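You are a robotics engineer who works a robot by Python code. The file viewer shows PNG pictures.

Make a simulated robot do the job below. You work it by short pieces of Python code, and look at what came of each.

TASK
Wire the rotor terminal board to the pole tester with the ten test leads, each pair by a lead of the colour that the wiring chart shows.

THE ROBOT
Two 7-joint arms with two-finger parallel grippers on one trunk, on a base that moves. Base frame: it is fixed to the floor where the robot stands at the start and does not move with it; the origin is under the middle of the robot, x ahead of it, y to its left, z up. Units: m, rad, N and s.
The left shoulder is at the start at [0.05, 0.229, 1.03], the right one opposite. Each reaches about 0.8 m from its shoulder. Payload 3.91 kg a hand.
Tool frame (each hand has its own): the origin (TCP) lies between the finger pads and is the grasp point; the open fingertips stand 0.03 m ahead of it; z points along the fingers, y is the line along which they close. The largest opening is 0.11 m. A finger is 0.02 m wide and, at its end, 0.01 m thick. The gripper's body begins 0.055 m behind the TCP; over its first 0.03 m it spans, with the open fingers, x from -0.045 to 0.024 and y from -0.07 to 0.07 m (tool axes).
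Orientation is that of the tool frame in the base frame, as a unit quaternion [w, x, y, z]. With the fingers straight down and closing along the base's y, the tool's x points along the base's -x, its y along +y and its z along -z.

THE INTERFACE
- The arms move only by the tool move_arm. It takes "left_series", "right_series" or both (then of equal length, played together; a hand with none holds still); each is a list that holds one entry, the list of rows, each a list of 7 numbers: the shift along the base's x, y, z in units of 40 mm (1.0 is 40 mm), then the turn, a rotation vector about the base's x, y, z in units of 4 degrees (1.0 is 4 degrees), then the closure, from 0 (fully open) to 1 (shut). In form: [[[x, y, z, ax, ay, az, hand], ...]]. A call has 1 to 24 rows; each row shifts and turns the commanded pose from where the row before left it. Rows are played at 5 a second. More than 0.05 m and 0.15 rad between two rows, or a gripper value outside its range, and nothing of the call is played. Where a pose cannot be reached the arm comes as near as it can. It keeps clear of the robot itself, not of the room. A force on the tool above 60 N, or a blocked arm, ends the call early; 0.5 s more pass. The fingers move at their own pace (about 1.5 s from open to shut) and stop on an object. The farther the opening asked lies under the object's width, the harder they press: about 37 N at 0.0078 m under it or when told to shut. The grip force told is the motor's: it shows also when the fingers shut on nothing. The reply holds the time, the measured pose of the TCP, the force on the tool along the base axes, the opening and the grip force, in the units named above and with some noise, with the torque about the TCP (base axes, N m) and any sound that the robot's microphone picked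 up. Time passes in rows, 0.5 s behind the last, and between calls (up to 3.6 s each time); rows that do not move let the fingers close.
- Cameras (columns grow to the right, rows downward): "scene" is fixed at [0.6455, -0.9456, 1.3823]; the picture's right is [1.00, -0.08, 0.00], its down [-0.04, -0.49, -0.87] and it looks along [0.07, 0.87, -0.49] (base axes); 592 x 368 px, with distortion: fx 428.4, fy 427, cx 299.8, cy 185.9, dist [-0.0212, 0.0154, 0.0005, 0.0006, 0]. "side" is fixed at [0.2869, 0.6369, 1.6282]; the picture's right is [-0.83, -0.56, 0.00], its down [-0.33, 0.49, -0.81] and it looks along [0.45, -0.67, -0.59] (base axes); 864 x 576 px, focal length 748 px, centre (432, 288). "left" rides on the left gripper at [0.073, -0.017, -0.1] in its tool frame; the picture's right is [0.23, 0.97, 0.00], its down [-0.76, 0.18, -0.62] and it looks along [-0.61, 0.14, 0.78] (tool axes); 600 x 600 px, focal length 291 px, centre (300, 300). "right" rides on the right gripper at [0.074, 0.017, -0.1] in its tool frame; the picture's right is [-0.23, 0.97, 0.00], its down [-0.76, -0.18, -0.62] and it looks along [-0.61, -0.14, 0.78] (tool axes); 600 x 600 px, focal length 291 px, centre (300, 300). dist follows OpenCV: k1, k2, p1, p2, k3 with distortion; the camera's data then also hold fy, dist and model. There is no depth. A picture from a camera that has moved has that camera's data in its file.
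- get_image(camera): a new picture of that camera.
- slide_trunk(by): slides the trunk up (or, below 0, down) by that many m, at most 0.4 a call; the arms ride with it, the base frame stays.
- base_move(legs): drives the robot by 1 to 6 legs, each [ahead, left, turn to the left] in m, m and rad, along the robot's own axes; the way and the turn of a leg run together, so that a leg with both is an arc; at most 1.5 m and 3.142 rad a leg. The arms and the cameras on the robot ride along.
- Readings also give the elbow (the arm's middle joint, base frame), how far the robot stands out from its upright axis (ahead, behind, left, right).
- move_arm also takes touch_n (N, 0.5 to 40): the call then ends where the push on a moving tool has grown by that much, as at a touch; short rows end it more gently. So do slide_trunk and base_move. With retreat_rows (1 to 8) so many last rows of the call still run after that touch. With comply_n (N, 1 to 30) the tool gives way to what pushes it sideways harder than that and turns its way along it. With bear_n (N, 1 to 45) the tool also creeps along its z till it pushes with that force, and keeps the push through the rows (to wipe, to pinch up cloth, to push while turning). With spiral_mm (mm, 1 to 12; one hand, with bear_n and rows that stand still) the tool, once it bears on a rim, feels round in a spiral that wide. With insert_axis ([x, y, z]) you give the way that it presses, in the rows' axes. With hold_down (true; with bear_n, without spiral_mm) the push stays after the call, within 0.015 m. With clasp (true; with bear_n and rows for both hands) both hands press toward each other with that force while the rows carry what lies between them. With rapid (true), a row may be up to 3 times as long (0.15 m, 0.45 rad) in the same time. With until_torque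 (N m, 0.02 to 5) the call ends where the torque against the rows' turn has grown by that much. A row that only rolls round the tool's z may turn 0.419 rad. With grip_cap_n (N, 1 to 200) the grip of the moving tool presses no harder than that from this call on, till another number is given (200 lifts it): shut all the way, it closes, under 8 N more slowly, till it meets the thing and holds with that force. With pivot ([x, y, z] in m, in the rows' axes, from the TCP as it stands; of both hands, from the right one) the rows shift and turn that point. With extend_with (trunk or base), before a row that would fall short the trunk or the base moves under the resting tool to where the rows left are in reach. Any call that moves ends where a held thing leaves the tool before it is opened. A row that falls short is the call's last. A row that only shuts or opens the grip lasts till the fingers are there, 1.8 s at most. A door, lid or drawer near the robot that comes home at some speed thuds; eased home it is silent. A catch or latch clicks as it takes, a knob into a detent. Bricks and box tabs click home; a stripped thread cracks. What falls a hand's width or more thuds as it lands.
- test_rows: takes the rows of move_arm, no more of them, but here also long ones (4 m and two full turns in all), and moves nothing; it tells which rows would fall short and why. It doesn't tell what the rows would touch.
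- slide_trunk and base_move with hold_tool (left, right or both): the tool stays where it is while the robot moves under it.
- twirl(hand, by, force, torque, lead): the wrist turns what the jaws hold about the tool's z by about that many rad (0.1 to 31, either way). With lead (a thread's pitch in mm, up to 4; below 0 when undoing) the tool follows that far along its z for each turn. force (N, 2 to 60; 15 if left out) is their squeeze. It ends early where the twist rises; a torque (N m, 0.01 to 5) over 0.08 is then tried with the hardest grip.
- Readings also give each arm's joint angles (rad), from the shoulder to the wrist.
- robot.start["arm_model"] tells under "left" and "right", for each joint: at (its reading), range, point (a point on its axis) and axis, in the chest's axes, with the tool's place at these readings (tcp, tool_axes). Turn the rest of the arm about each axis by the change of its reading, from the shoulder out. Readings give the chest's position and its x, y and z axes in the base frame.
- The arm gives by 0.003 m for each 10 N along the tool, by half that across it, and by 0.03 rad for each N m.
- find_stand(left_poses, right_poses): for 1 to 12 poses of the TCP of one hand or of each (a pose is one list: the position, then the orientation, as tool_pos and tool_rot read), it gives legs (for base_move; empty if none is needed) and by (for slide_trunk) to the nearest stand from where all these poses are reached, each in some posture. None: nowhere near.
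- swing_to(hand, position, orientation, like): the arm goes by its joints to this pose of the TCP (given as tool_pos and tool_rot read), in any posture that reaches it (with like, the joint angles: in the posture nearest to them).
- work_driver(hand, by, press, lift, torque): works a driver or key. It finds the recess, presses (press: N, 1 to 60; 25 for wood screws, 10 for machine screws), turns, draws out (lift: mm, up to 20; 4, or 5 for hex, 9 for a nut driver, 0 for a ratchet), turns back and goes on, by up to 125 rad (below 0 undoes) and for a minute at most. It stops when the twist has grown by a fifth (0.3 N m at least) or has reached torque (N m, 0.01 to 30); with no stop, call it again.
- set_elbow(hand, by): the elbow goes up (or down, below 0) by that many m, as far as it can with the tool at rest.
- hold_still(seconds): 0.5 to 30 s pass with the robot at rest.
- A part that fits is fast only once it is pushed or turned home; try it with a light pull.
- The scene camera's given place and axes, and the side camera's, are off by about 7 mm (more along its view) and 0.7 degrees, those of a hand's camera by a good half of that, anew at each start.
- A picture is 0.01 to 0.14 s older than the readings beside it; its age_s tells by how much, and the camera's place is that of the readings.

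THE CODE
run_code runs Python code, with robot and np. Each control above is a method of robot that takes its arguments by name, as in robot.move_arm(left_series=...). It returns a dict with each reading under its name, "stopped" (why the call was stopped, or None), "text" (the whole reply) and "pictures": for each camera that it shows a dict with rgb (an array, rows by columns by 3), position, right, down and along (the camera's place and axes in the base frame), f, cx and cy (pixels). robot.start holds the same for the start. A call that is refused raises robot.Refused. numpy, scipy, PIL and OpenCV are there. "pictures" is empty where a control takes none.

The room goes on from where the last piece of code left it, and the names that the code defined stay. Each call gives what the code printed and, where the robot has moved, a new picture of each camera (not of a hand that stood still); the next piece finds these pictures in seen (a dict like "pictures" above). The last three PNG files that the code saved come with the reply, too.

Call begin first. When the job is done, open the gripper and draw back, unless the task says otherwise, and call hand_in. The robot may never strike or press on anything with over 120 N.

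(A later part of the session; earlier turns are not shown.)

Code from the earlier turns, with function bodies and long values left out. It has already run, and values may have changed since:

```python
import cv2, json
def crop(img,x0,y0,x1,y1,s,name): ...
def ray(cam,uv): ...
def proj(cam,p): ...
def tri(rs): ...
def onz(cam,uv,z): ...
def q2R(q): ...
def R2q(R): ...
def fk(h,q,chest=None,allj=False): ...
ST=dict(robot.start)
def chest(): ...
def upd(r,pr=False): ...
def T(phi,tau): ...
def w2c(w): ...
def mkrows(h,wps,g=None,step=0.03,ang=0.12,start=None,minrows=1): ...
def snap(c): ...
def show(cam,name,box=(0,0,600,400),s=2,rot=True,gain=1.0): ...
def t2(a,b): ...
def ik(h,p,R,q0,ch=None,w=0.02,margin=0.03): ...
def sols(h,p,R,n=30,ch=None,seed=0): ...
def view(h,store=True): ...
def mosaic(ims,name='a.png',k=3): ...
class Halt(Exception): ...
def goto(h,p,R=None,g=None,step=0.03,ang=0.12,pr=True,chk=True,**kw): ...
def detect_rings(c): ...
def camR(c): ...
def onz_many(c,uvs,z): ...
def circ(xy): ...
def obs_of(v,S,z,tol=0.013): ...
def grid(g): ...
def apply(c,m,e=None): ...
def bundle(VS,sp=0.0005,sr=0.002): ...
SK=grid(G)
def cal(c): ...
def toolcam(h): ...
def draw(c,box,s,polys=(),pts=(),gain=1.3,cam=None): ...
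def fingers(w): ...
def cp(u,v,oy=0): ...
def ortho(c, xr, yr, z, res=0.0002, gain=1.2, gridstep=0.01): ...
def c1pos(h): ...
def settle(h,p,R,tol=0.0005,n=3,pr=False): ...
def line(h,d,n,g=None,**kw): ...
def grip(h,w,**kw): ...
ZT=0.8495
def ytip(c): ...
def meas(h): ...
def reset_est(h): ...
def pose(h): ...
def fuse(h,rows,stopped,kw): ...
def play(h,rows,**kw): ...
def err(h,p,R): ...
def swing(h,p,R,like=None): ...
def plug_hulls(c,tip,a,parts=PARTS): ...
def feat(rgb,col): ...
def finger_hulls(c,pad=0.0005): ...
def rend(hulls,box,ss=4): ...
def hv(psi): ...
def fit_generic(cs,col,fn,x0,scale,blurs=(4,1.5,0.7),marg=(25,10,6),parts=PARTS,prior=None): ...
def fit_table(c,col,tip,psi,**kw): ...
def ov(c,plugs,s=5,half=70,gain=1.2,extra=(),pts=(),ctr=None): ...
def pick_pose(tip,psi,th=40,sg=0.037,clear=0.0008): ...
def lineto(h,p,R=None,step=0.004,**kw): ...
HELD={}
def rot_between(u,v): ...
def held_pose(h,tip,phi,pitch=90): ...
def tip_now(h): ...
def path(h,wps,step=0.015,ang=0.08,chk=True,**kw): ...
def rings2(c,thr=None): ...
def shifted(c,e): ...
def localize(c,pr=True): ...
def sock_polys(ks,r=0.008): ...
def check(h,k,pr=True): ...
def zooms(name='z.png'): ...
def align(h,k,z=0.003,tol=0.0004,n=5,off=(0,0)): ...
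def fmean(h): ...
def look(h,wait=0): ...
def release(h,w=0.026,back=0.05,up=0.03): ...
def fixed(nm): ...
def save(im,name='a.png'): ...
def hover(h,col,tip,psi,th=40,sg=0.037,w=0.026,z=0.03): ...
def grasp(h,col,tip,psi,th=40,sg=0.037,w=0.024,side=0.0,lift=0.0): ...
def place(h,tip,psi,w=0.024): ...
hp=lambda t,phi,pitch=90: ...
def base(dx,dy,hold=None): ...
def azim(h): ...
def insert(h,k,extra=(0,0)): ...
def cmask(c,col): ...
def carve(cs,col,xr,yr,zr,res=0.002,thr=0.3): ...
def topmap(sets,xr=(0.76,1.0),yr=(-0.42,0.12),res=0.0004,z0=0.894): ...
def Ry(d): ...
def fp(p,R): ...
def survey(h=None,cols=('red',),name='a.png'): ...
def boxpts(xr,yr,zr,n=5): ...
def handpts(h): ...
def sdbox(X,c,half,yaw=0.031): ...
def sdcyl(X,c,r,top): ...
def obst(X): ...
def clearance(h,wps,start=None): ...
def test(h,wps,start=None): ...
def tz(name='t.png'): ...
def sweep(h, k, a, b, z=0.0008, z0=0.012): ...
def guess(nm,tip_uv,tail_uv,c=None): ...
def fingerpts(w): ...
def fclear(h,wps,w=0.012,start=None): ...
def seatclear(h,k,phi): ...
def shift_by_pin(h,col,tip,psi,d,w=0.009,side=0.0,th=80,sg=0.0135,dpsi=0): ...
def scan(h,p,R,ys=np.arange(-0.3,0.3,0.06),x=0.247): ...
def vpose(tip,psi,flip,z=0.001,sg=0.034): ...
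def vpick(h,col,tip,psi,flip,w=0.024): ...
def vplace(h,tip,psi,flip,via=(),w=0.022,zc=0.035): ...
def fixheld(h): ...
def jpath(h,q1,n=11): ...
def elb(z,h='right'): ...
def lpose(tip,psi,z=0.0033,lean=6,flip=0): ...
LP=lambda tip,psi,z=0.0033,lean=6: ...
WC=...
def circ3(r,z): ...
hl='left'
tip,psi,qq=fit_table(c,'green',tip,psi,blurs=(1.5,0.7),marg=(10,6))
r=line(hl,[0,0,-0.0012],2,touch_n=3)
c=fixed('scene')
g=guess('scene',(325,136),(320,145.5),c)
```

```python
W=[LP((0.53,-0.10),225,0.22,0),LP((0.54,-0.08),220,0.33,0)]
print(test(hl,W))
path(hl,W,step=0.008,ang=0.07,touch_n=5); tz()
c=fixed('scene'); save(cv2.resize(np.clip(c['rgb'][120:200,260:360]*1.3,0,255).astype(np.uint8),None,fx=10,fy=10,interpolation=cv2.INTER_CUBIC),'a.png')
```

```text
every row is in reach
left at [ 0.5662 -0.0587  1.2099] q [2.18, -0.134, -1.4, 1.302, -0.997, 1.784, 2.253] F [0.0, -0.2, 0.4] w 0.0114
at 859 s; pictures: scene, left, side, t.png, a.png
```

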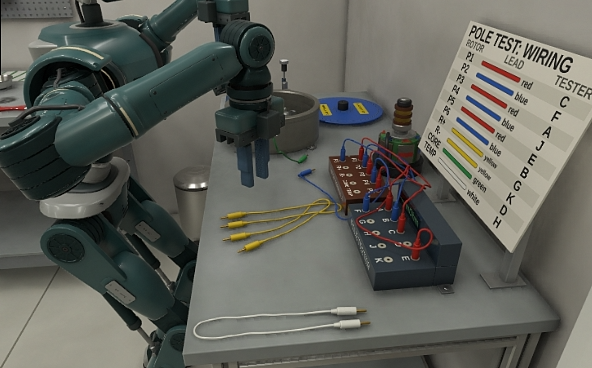

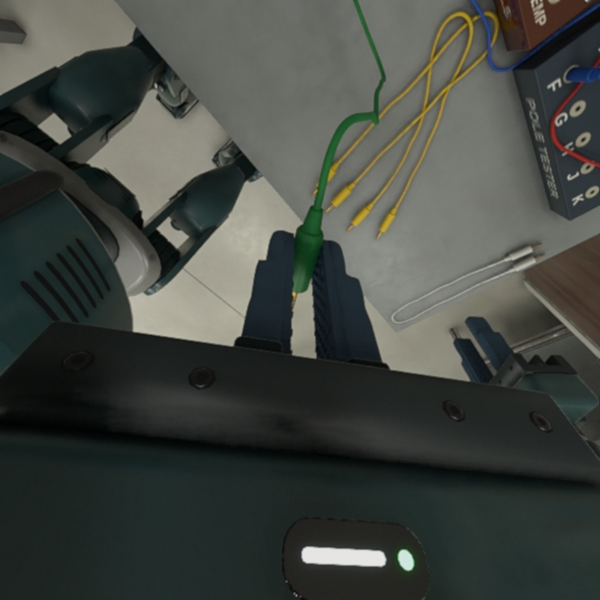

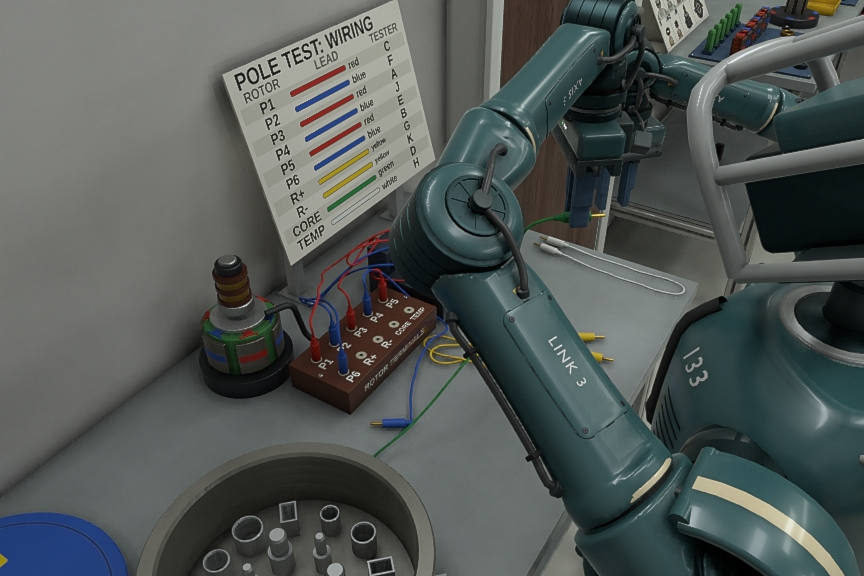

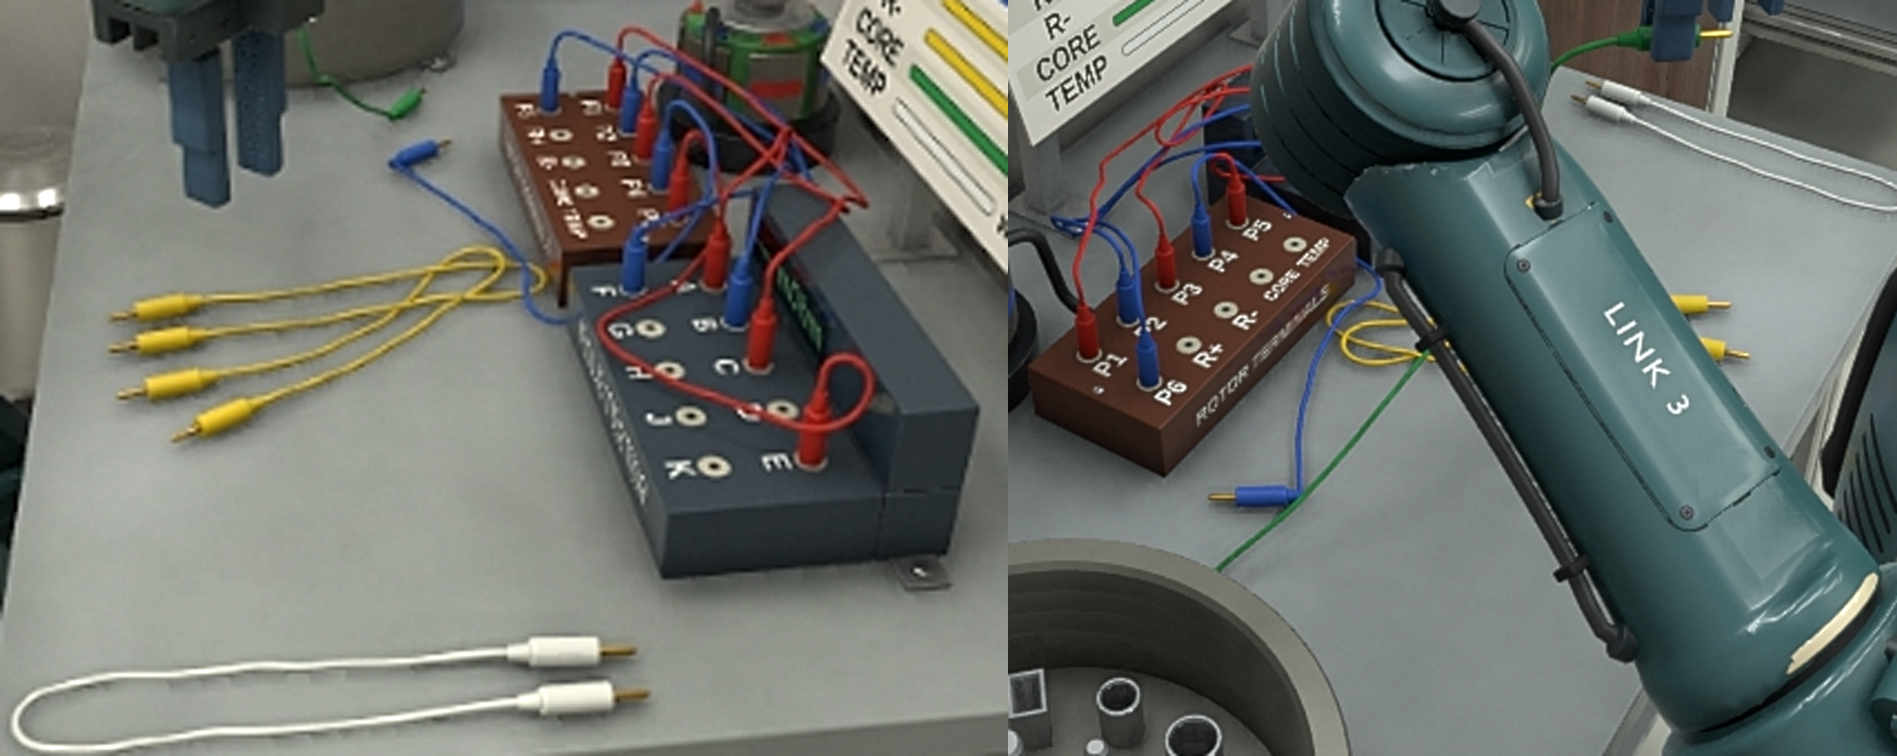

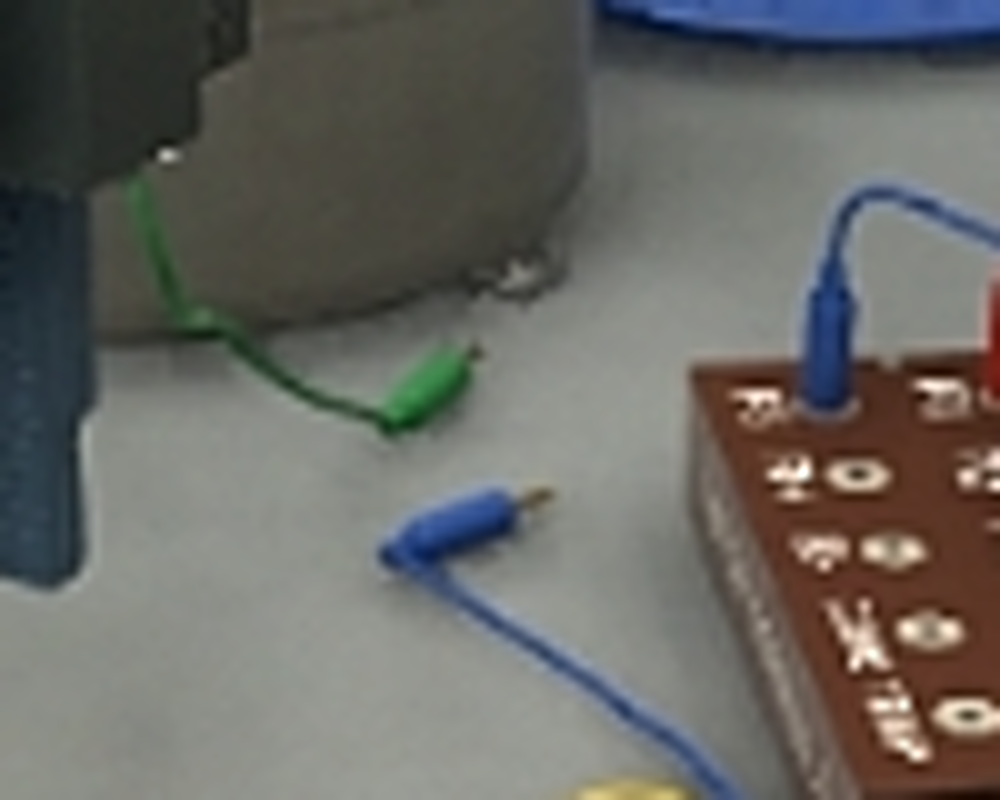

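```python
W=[LP((0.53,-0.09),215,0.24,0),LP((0.52,-0.01),175,0.14,0),LP((0.525,0.07),140,0.07,0),LP((0.545,0.15),110,0.025,0),LP((0.545,0.155),110,0.012,0)]
path(hl,W,step=0.008,ang=0.06)
r=lineto(hl,*LP((0.545,0.155),110,0.0028,0),step=0.002,touch_n=3); print(r['stopped'])
grip(hl,0.02); upd(robot.hold_still(seconds=0.8)); line(hl,[0,0,0.05],8)
path(hl,[(pose(hl)[0]+[0,0,0.13],pose(hl)[1]),(np.array([0.60,0.40,1.17]),T(70,10)),(np.array([0.6265,0.614,1.17]),T(30,25))],step=0.03,ang=0.12)
tz()
```

```text
left at [0.557  0.1231 0.8924] q [1.62, 0.461, -1.871, 2.18, -1.695, 1.316, 0.51] F [-0.7, 0.6, -0.3] w 0.0114
None
left at [0.6251 0.6137 1.1683] q [2.384, 1.56, -1.751, 1.726, -1.745, 1.848, -2.548] F [0.4, -0.1, 0.3] w 0.0194
at 881 s; pictures: scene, left, side, t.png
```

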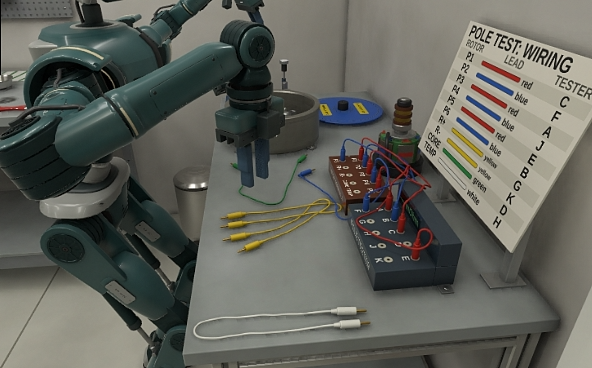

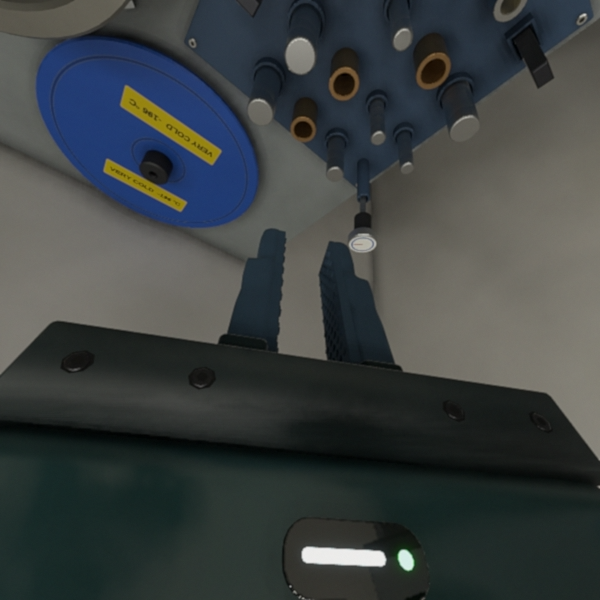

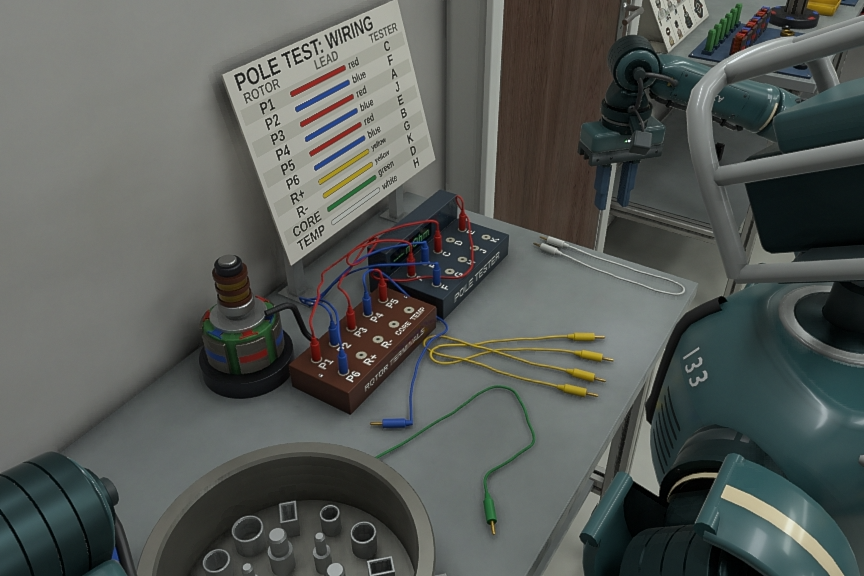

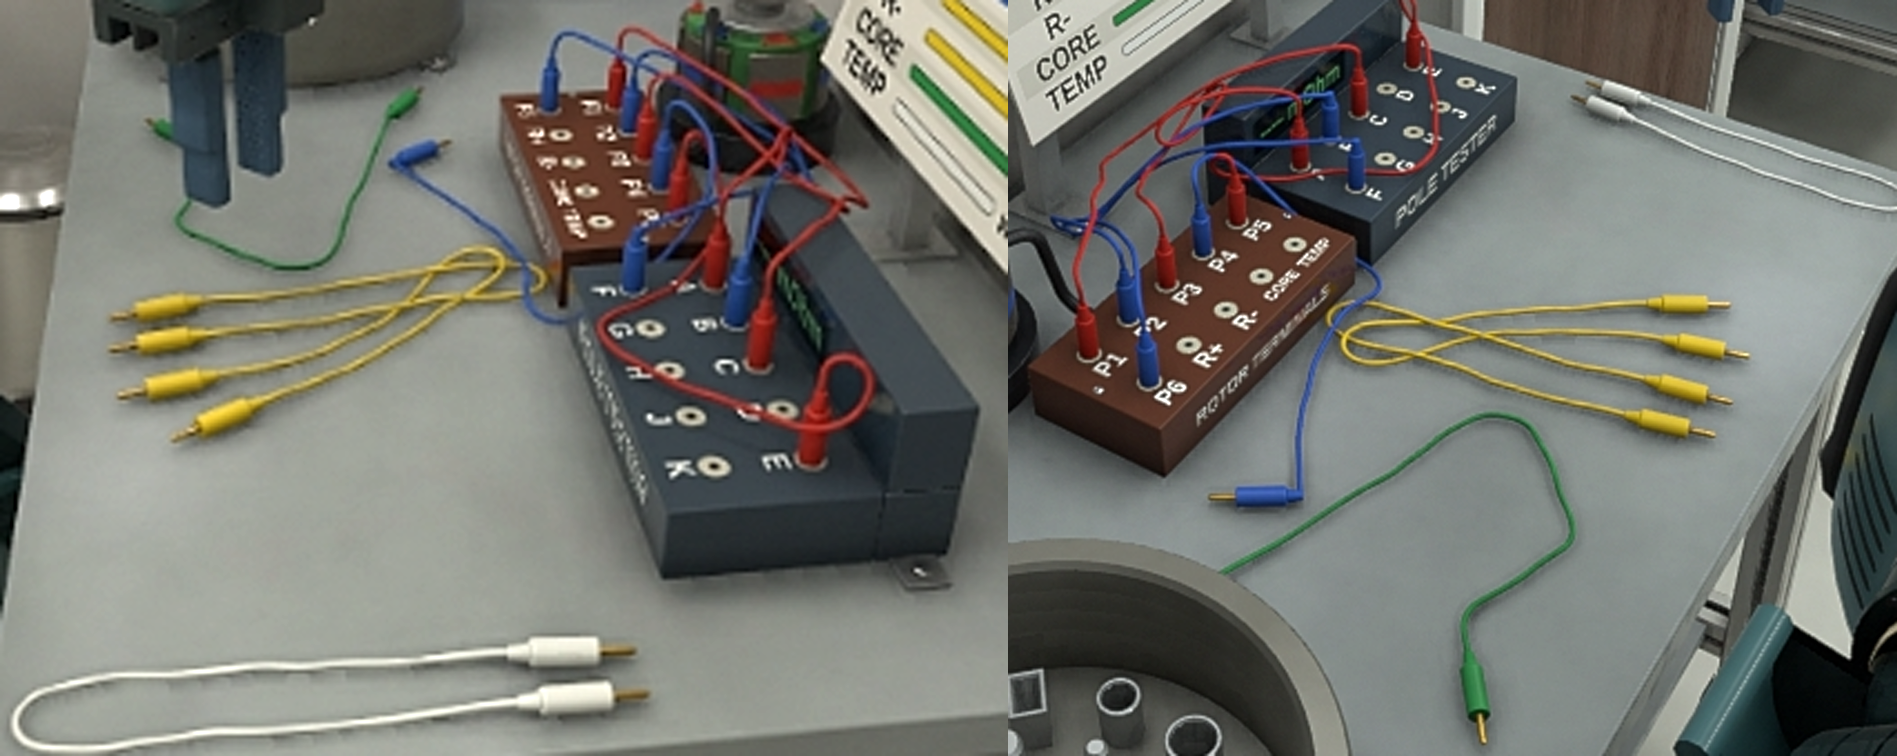

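```python
h='right'
tip,psi=guess('scene',(308,155),(298.5,163))
p,R=pick_pose(tip,psi)
path(h,[(np.array([0.64,-0.10,1.06]),T(-80,-20)),(p+[0,0,0.08],R)],step=0.03,ang=0.12); elb(1.14)
tip,psi,im=hover(h,'green',tip,psi); save(im,'i.png'); print(ST[h+'_joint angles'],clearance(h,[pick_pose(tip,psi)]))
```

```text
guess [0.7607 0.1828 0.8558] 57.75006511174488 0.060254756659261284
right at [0.7321 0.137  0.9575] q [1.361, 0.429, -1.571, 1.81, -2.208, 0.742, 0.576] F [0.2, 0.6, -1.0] w 0.0262
elbow [0.5907, -0.2744, 1.1398] [1.536, 0.415, -1.775, 1.812, -2.206, 0.609, 0.735]
plug [0.7582 0.1883 0.8558] 57.8 q 0.026
[1.415, 0.396, -1.792, 1.758, -2.349, 0.569, 0.766] (0.0286, 'table', 0)
at 888 s; pictures: scene, right, side, i.png
```

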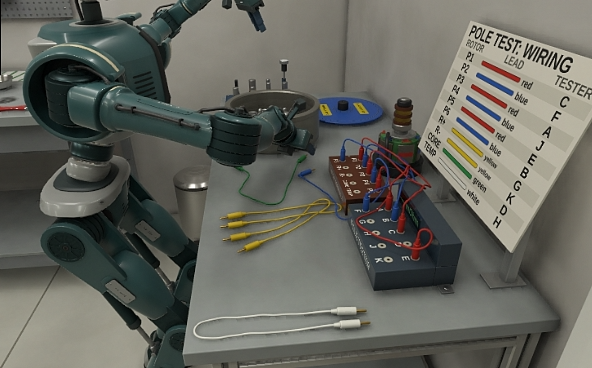

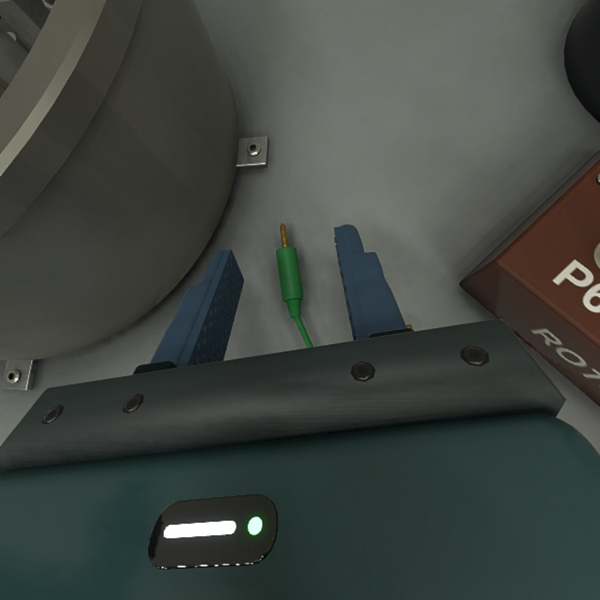

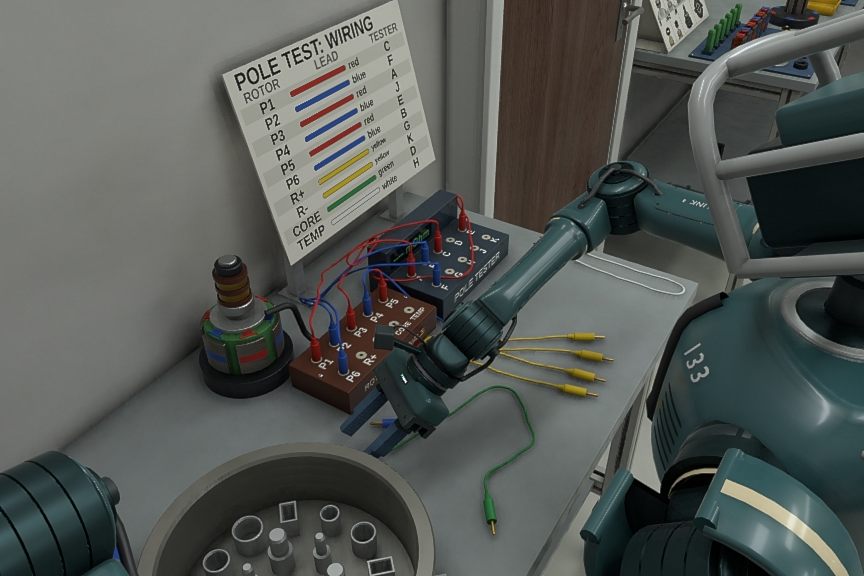

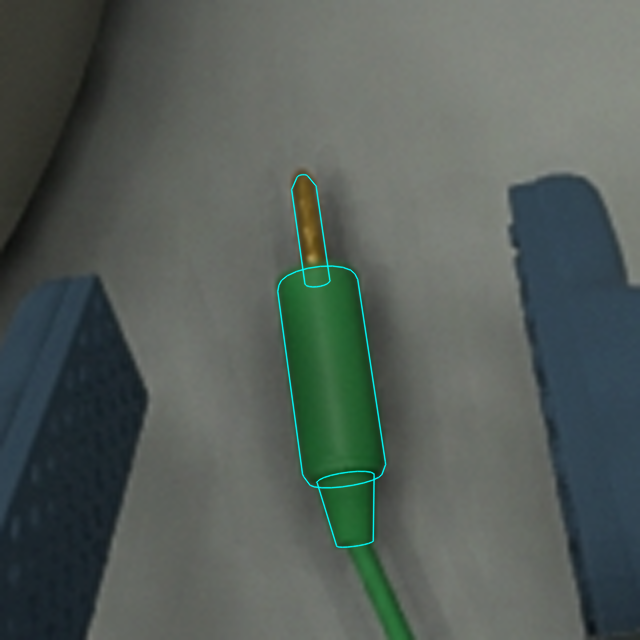

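```python
im=grasp(h,'green',tip,psi,lift=0.05); fixheld(h)
k='CORE'
W=[hp([0.75,0.12,0.97],-110,25),hp([0.76,0.02,0.98],-60,65),hp([0.81,-0.055,0.96],-10,90),hp(SK[k]+[0,0,0.012],-5)]
print(seatclear(h,k,-5))
path(h,W[:2],step=0.012); elb(1.17); path(h,W[2:],step=0.012)
c,t,a,im2=check(h,k); save(np.hstack([im[:,640:],im2[:640]]),'i.png'); tz()
```

```text
held {'tip': array([0.018 , 0.0001, 0.055 ]), 'a': array([0.643 , 0.0001, 0.7659]), 'col': 'green'} w 0.0115 q 0.013 c1 height 0.9 F [0.1, 1.0, -0.1]
((0.0384, 'P4', 0), (0.0718, 'board', 0))
right at [0.7616 0.0174 1.0365] q [1.936, 0.166, -1.878, 1.36, -1.384, 1.576, -0.965] F [-0.2, 0.4, -0.6] w 0.0115
elbow [0.6012, -0.2047, 1.1746] [1.632, 0.195, -1.454, 1.365, -1.758, 1.869, -0.96]
right at [ 0.8218 -0.0644  0.959 ] q [1.656, 0.569, -1.819, 1.752, -2.243, 1.21, -1.676] F [0.1, -0.1, -0.5] w 0.0115
loc ['Rp', 'Rm', 'CORE', 'TEMP', 'G'] d mm [0.2 0.3 0.1] deg [ 0.01 -0.   -0.02] rms px 0.03
tip-socket mm [-0.3 -0.3 11.5] axis [-0.002 -0.    -1.   ] F [0.1, -0.1, -0.5] w 0.0115
at 905 s; pictures: scene, right, side, i.png, t.png
```

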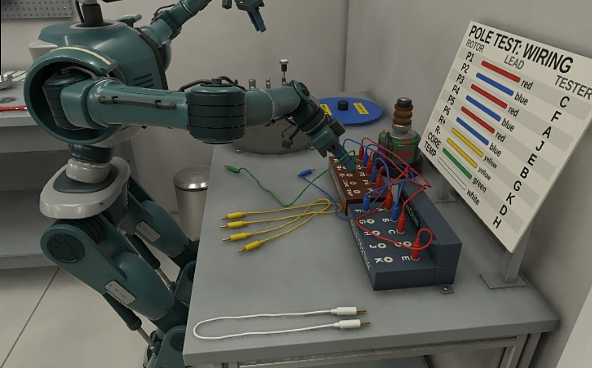

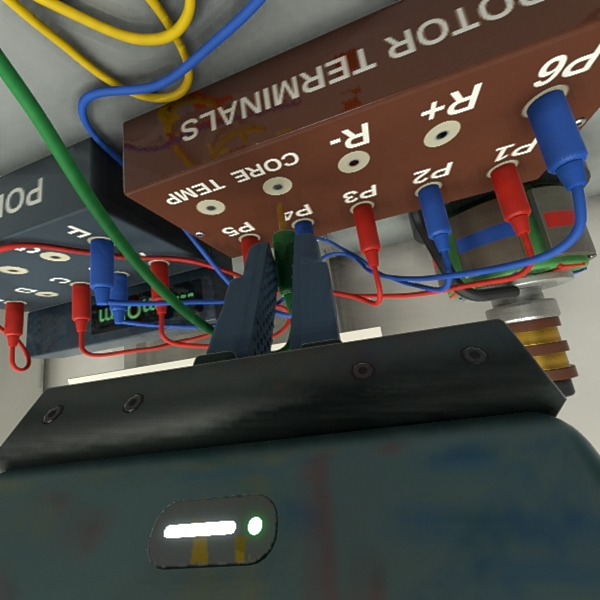

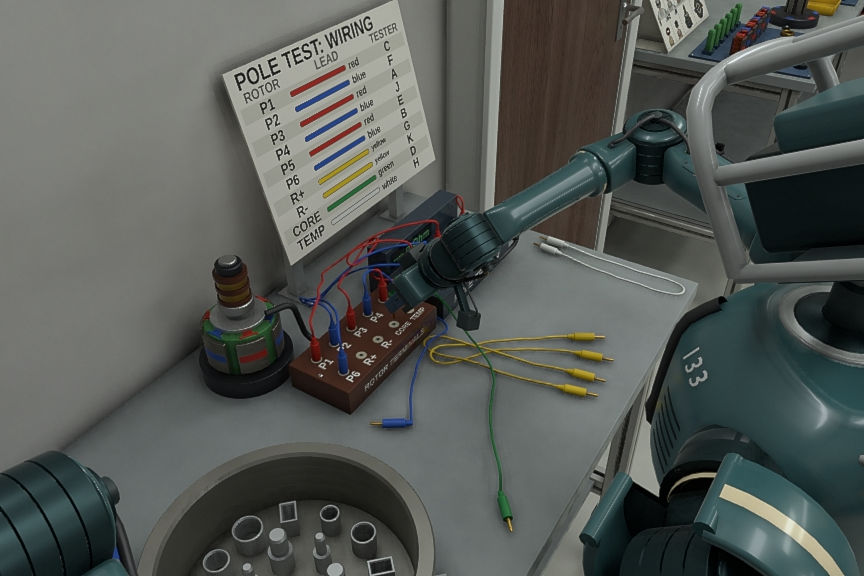

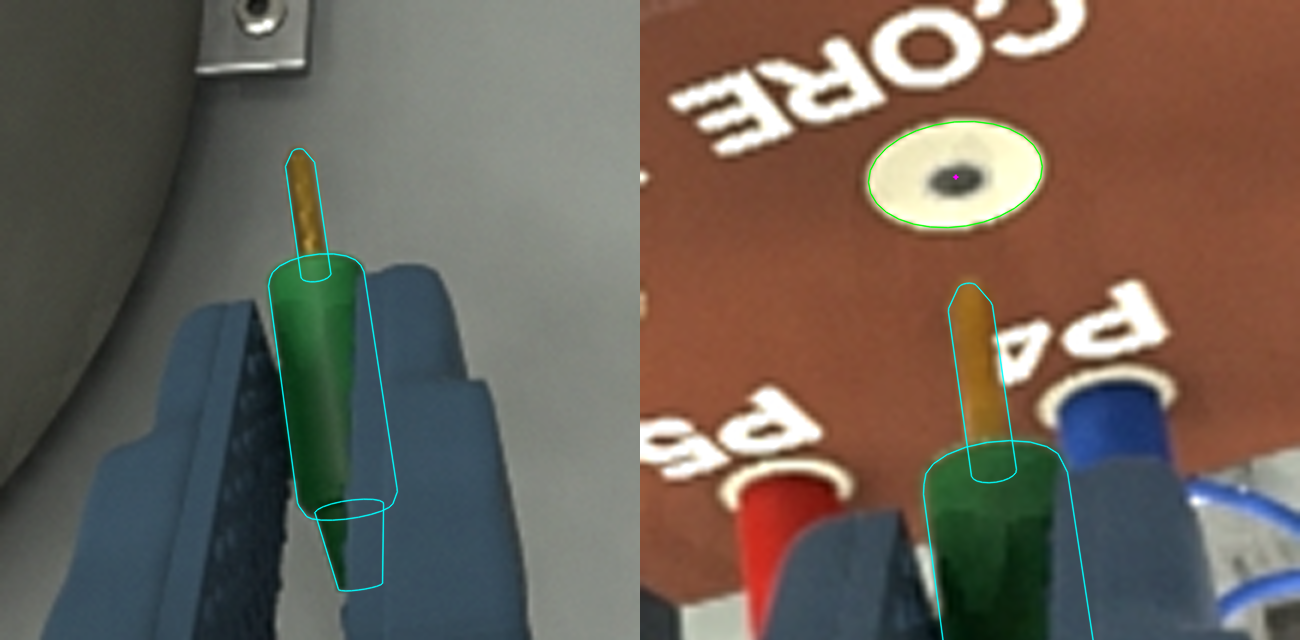

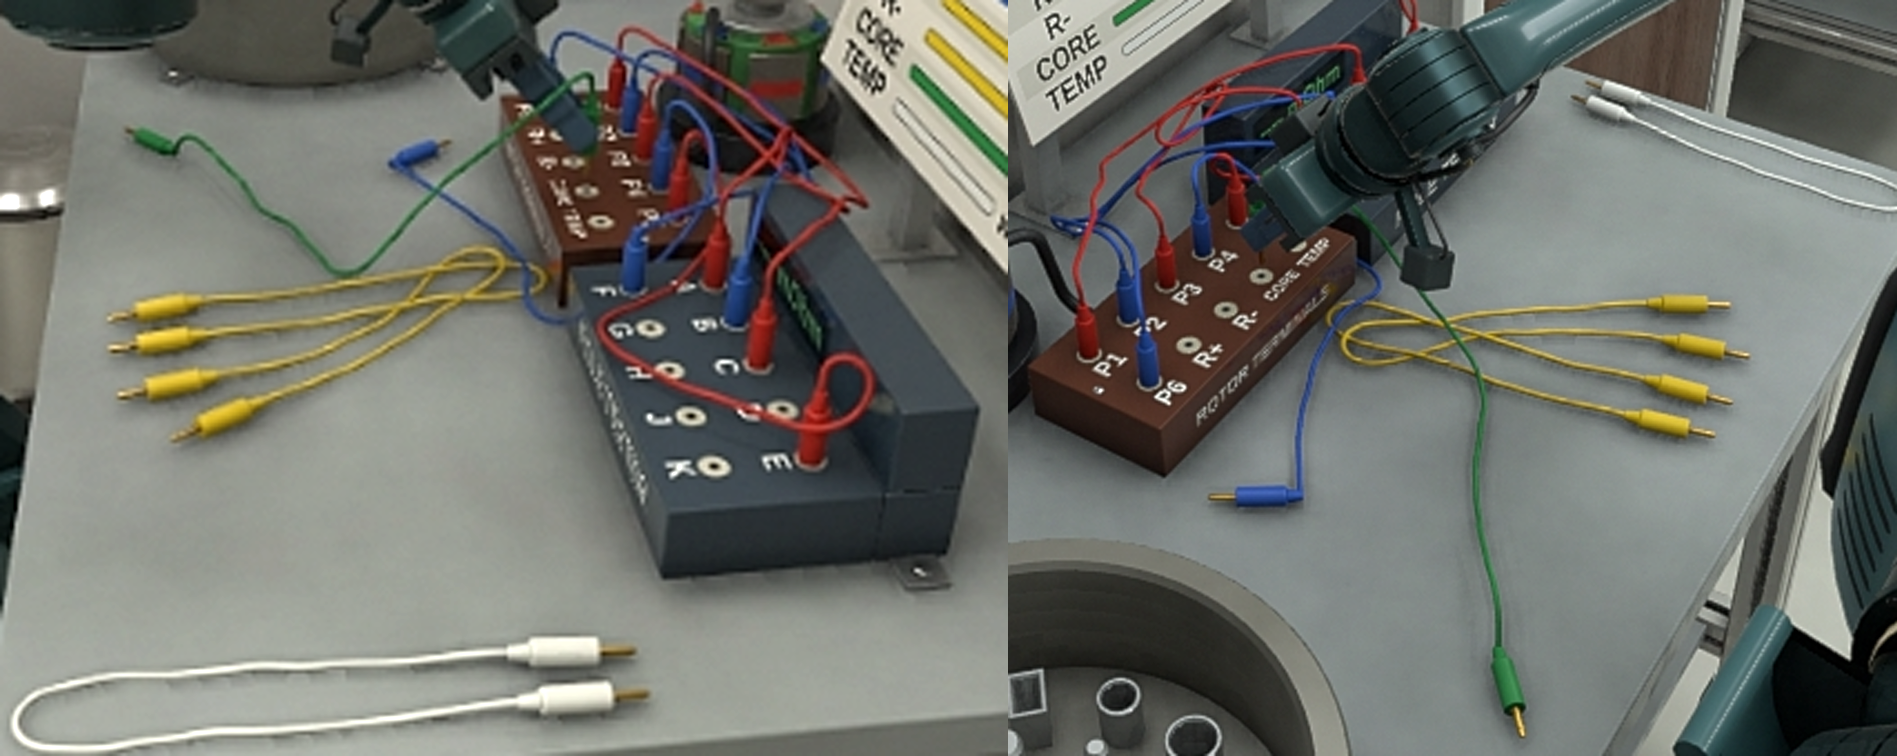

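```python
insert(h,k); release(h,up=0.05); tz()
```

```text
tip-target [-1.3  0.1  8.5]
  tip-target [-0.4  0.   0.7]
  entry [ 1.  -0.3 -4.4] [-1.1, 0.4, 0.4]
   >> heard: snap
  end [  1.2  -0.2 -18.2] along/lat 1.2 -0.1 F [-2.1 -1.4 15.6] snap True steps 11
unloaded [0.8, -0.9, 2.7]
at 924 s; pictures: scene, right, side, i.png, t.png
```

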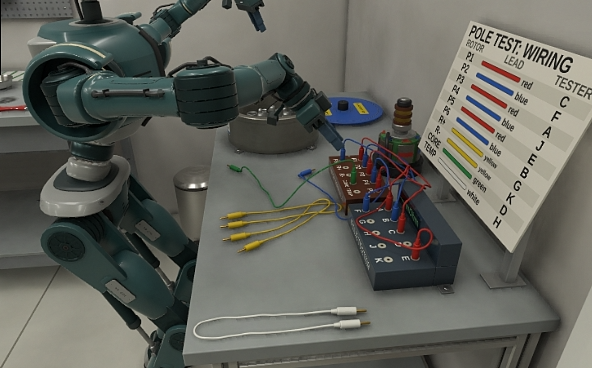

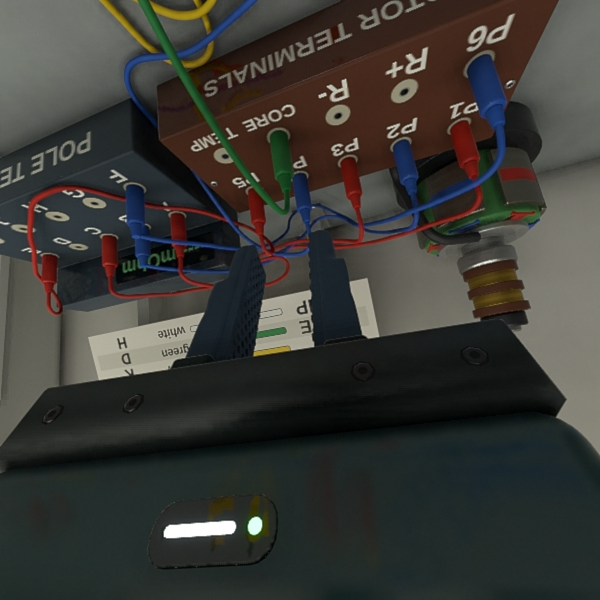

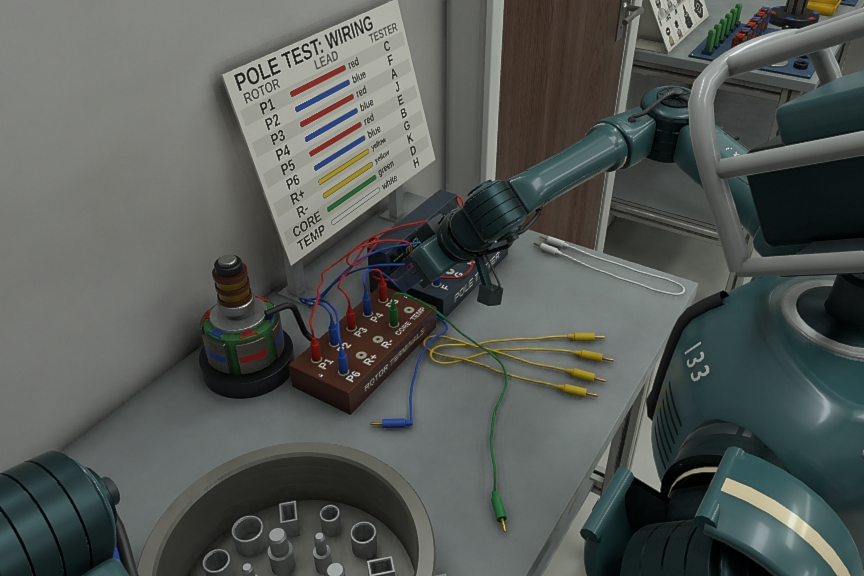

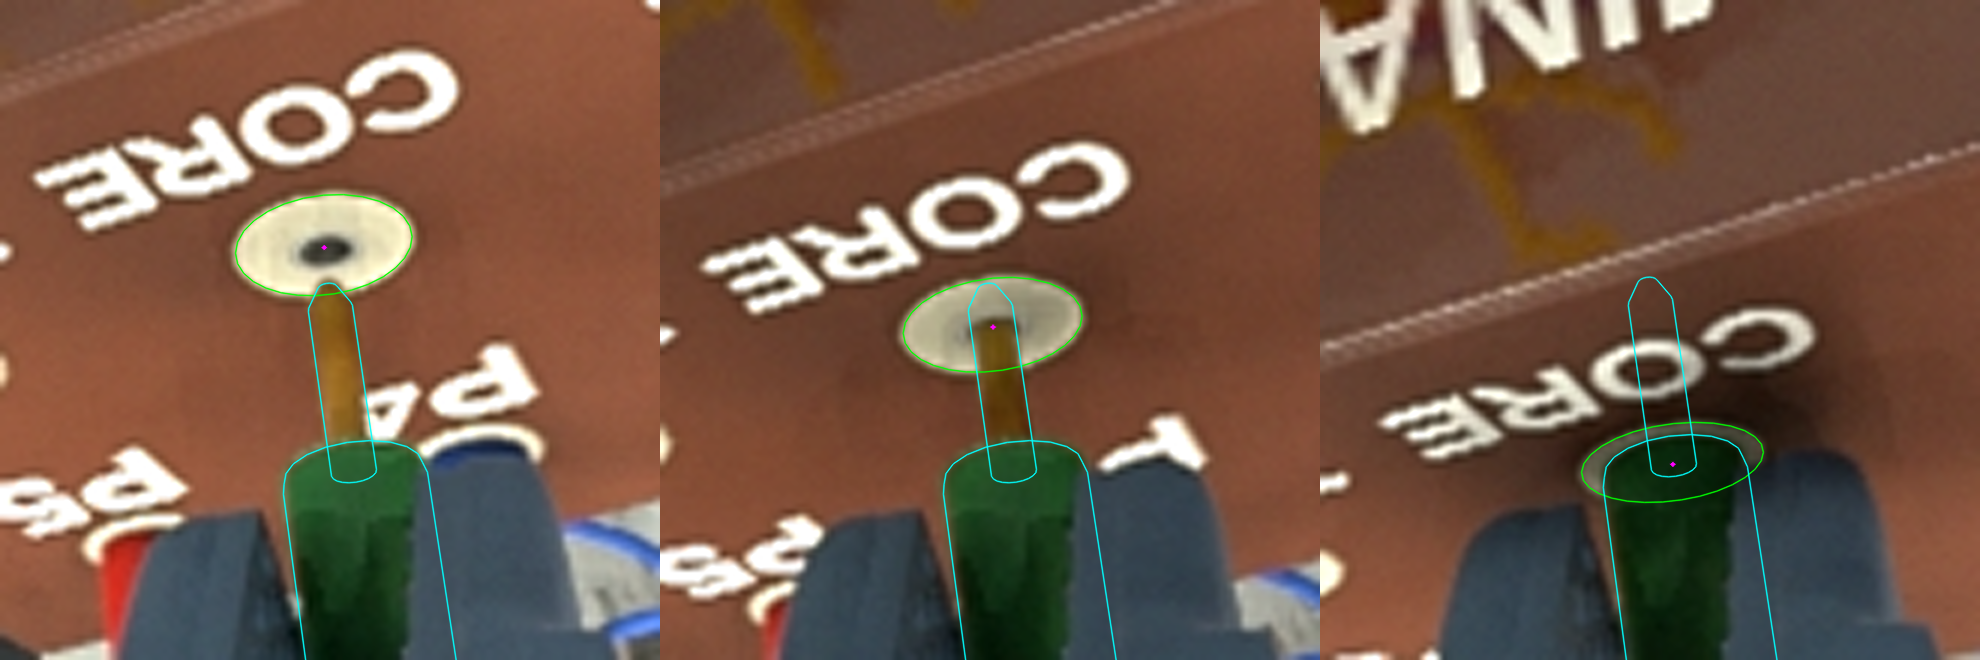

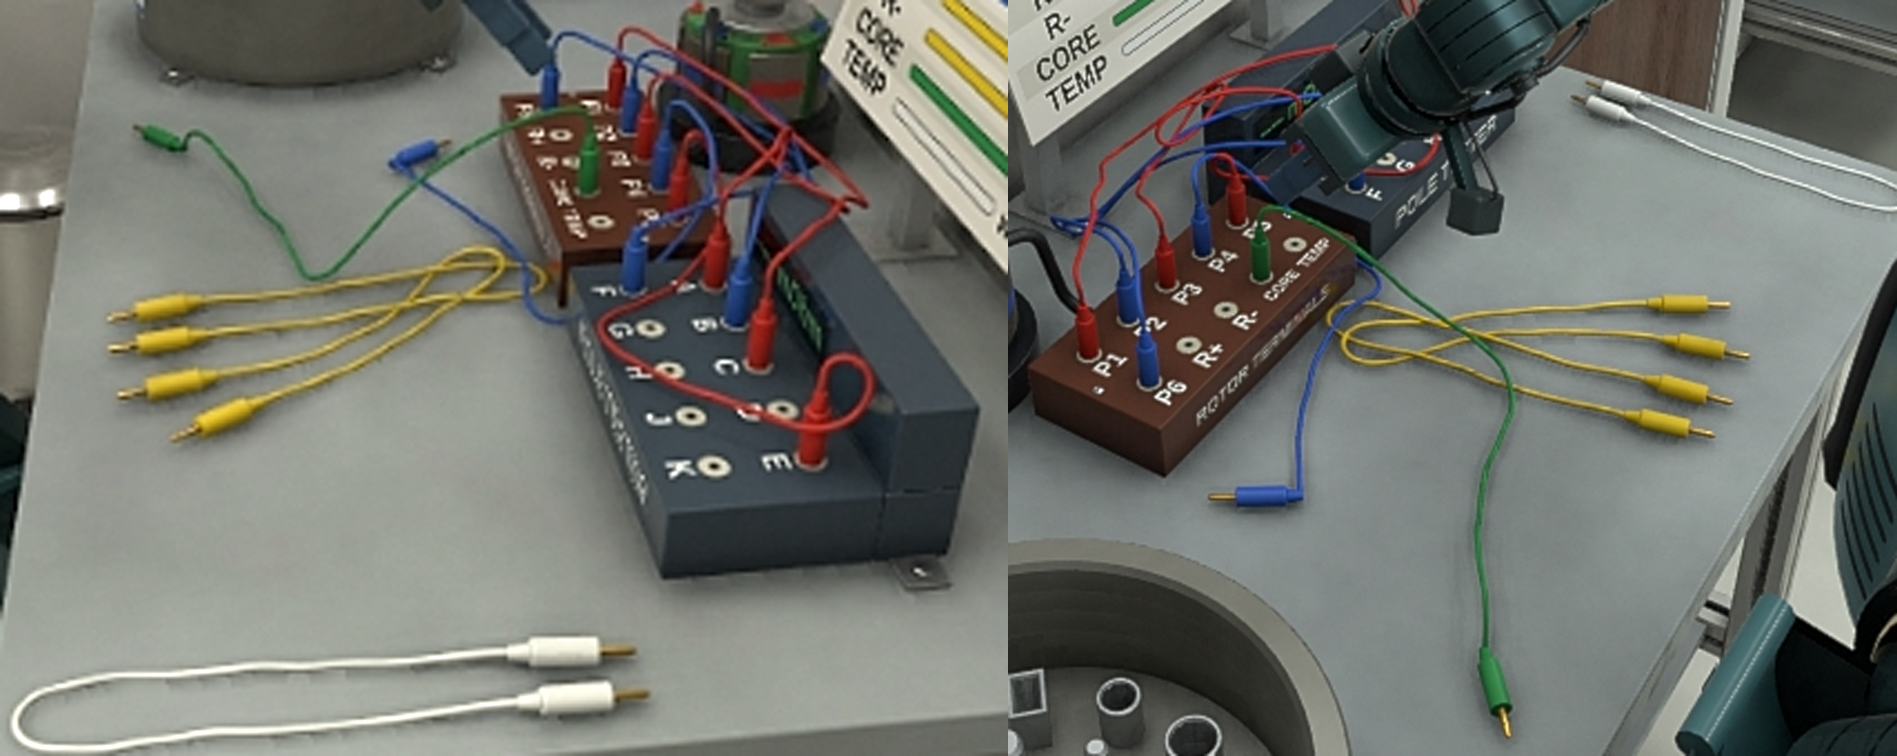

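```python
tip,psi=guess('side',(504.5,532),(494,491))
p,R=pick_pose(tip,psi)
for s in sols(h,p,R,14): print(round(s[0],2),s[1].round(2),s[2].round(2))
print(test(h,[(np.array([0.66,0.03,1.06]),T(-35,0)),(p+[0,0,0.08],R),(p,R)]))
for ph in (-10,0,10,20): HELD[h]=dict(tip=np.array([0.0183,0,0.055]),a=np.array([0.6428,0,0.766]),col='green'); print(ph,seatclear(h,'D',ph))
HELD[h]=None
```

```text
guess [0.526  0.1413 0.8558] 132.2054274803571 0.061244950331451
0.51 [ 0.73  0.35 -1.01  1.73 -1.52  1.5  -1.17] [ 0.5  -0.25  0.94]
0.25 [ 1.75  0.24 -2.32  1.73 -0.2   0.69 -1.91] [ 0.6  -0.23  1.19]
0.22 [ 0.5   0.16 -0.71  1.73  1.38 -1.79  1.95] [ 0.46 -0.2   0.89]
0.17 [ 0.47  0.12 -0.66  1.73  1.34 -1.84  1.94] [ 0.45 -0.19  0.89]
0.08 [ 0.42  0.05 -0.58  1.73 -1.89  1.93 -1.23] [ 0.44 -0.17  0.88]
0.07 [ 1.87  0.11 -2.5   1.73  0.18  0.69 -2.2 ] [ 0.6  -0.19  1.23]
0.03 [ 0.4   0.01 -0.53  1.73 -1.94  1.98 -1.25] [ 0.43 -0.16  0.87]
0.03 [ 0.39  0.01 -0.53  1.73  1.2  -1.98  1.89] [ 0.43 -0.16  0.87]
0.03 [ 0.39  0.01 -0.53  1.73 -1.94  1.98 -1.25] [ 0.43 -0.16  0.87]
every row is in reach
-10 ((0.0073, 'C', 0), (0.0419, 'plugF', 0))
0 ((0.0092, 'C', 0), (0.0557, 'plugF', 0))
10 ((0.0077, 'E', 0), (0.0556, 'plugE', 0))
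20 ((0.0056, 'E', 0), (0.051, 'plugE', 0))
at 924 s; pictures: scene, side
```

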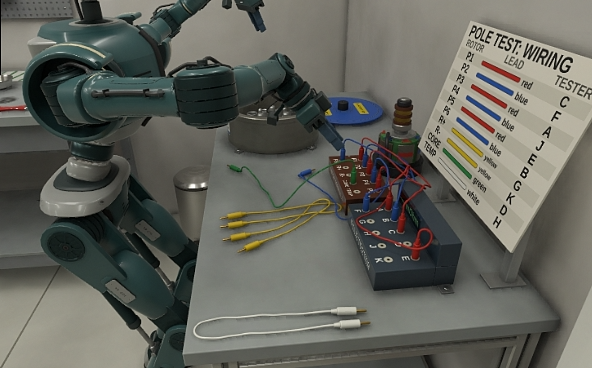

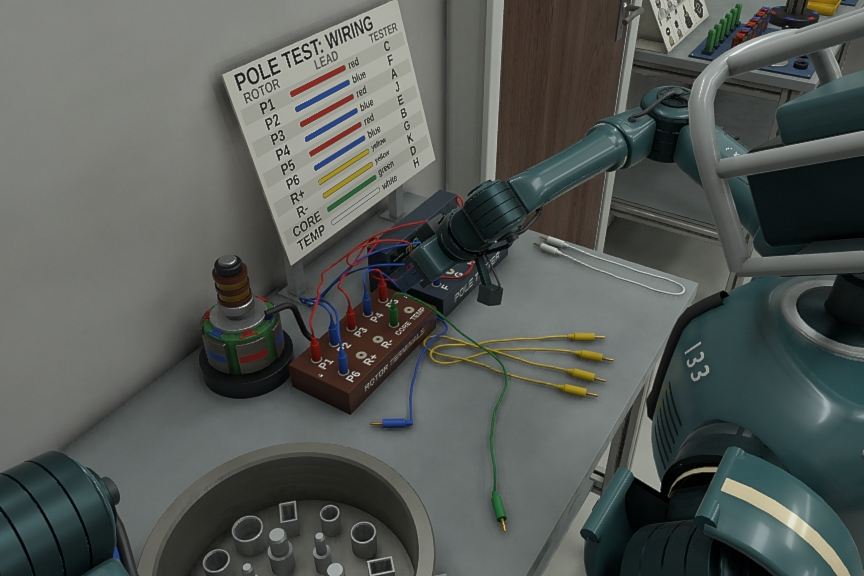

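```python
path(h,[(np.array([0.66,0.03,1.06]),T(-35,0)),(p+[0,0,0.08],R)],step=0.03,ang=0.12); elb(1.13)
tip,psi,im=hover(h,'green',tip,psi); save(im,'i.png'); print(ST[h+'_joint angles'])
```

```text
right at [0.5619 0.1024 0.9565] q [1.21, 0.476, -1.4, 1.827, -1.115, 1.201, -1.114] F [-0.4, -0.8, 0.2] w 0.0257
elbow [0.5799, -0.2892, 1.1274] [1.477, 0.482, -1.714, 1.827, -0.867, 0.997, -1.264]
plug [0.5267 0.1392 0.8558] 133.8 q 0.024
[1.398, 0.471, -1.747, 1.791, -0.918, 0.965, -1.316]
at 930 s; pictures: scene, right, side, i.png
```

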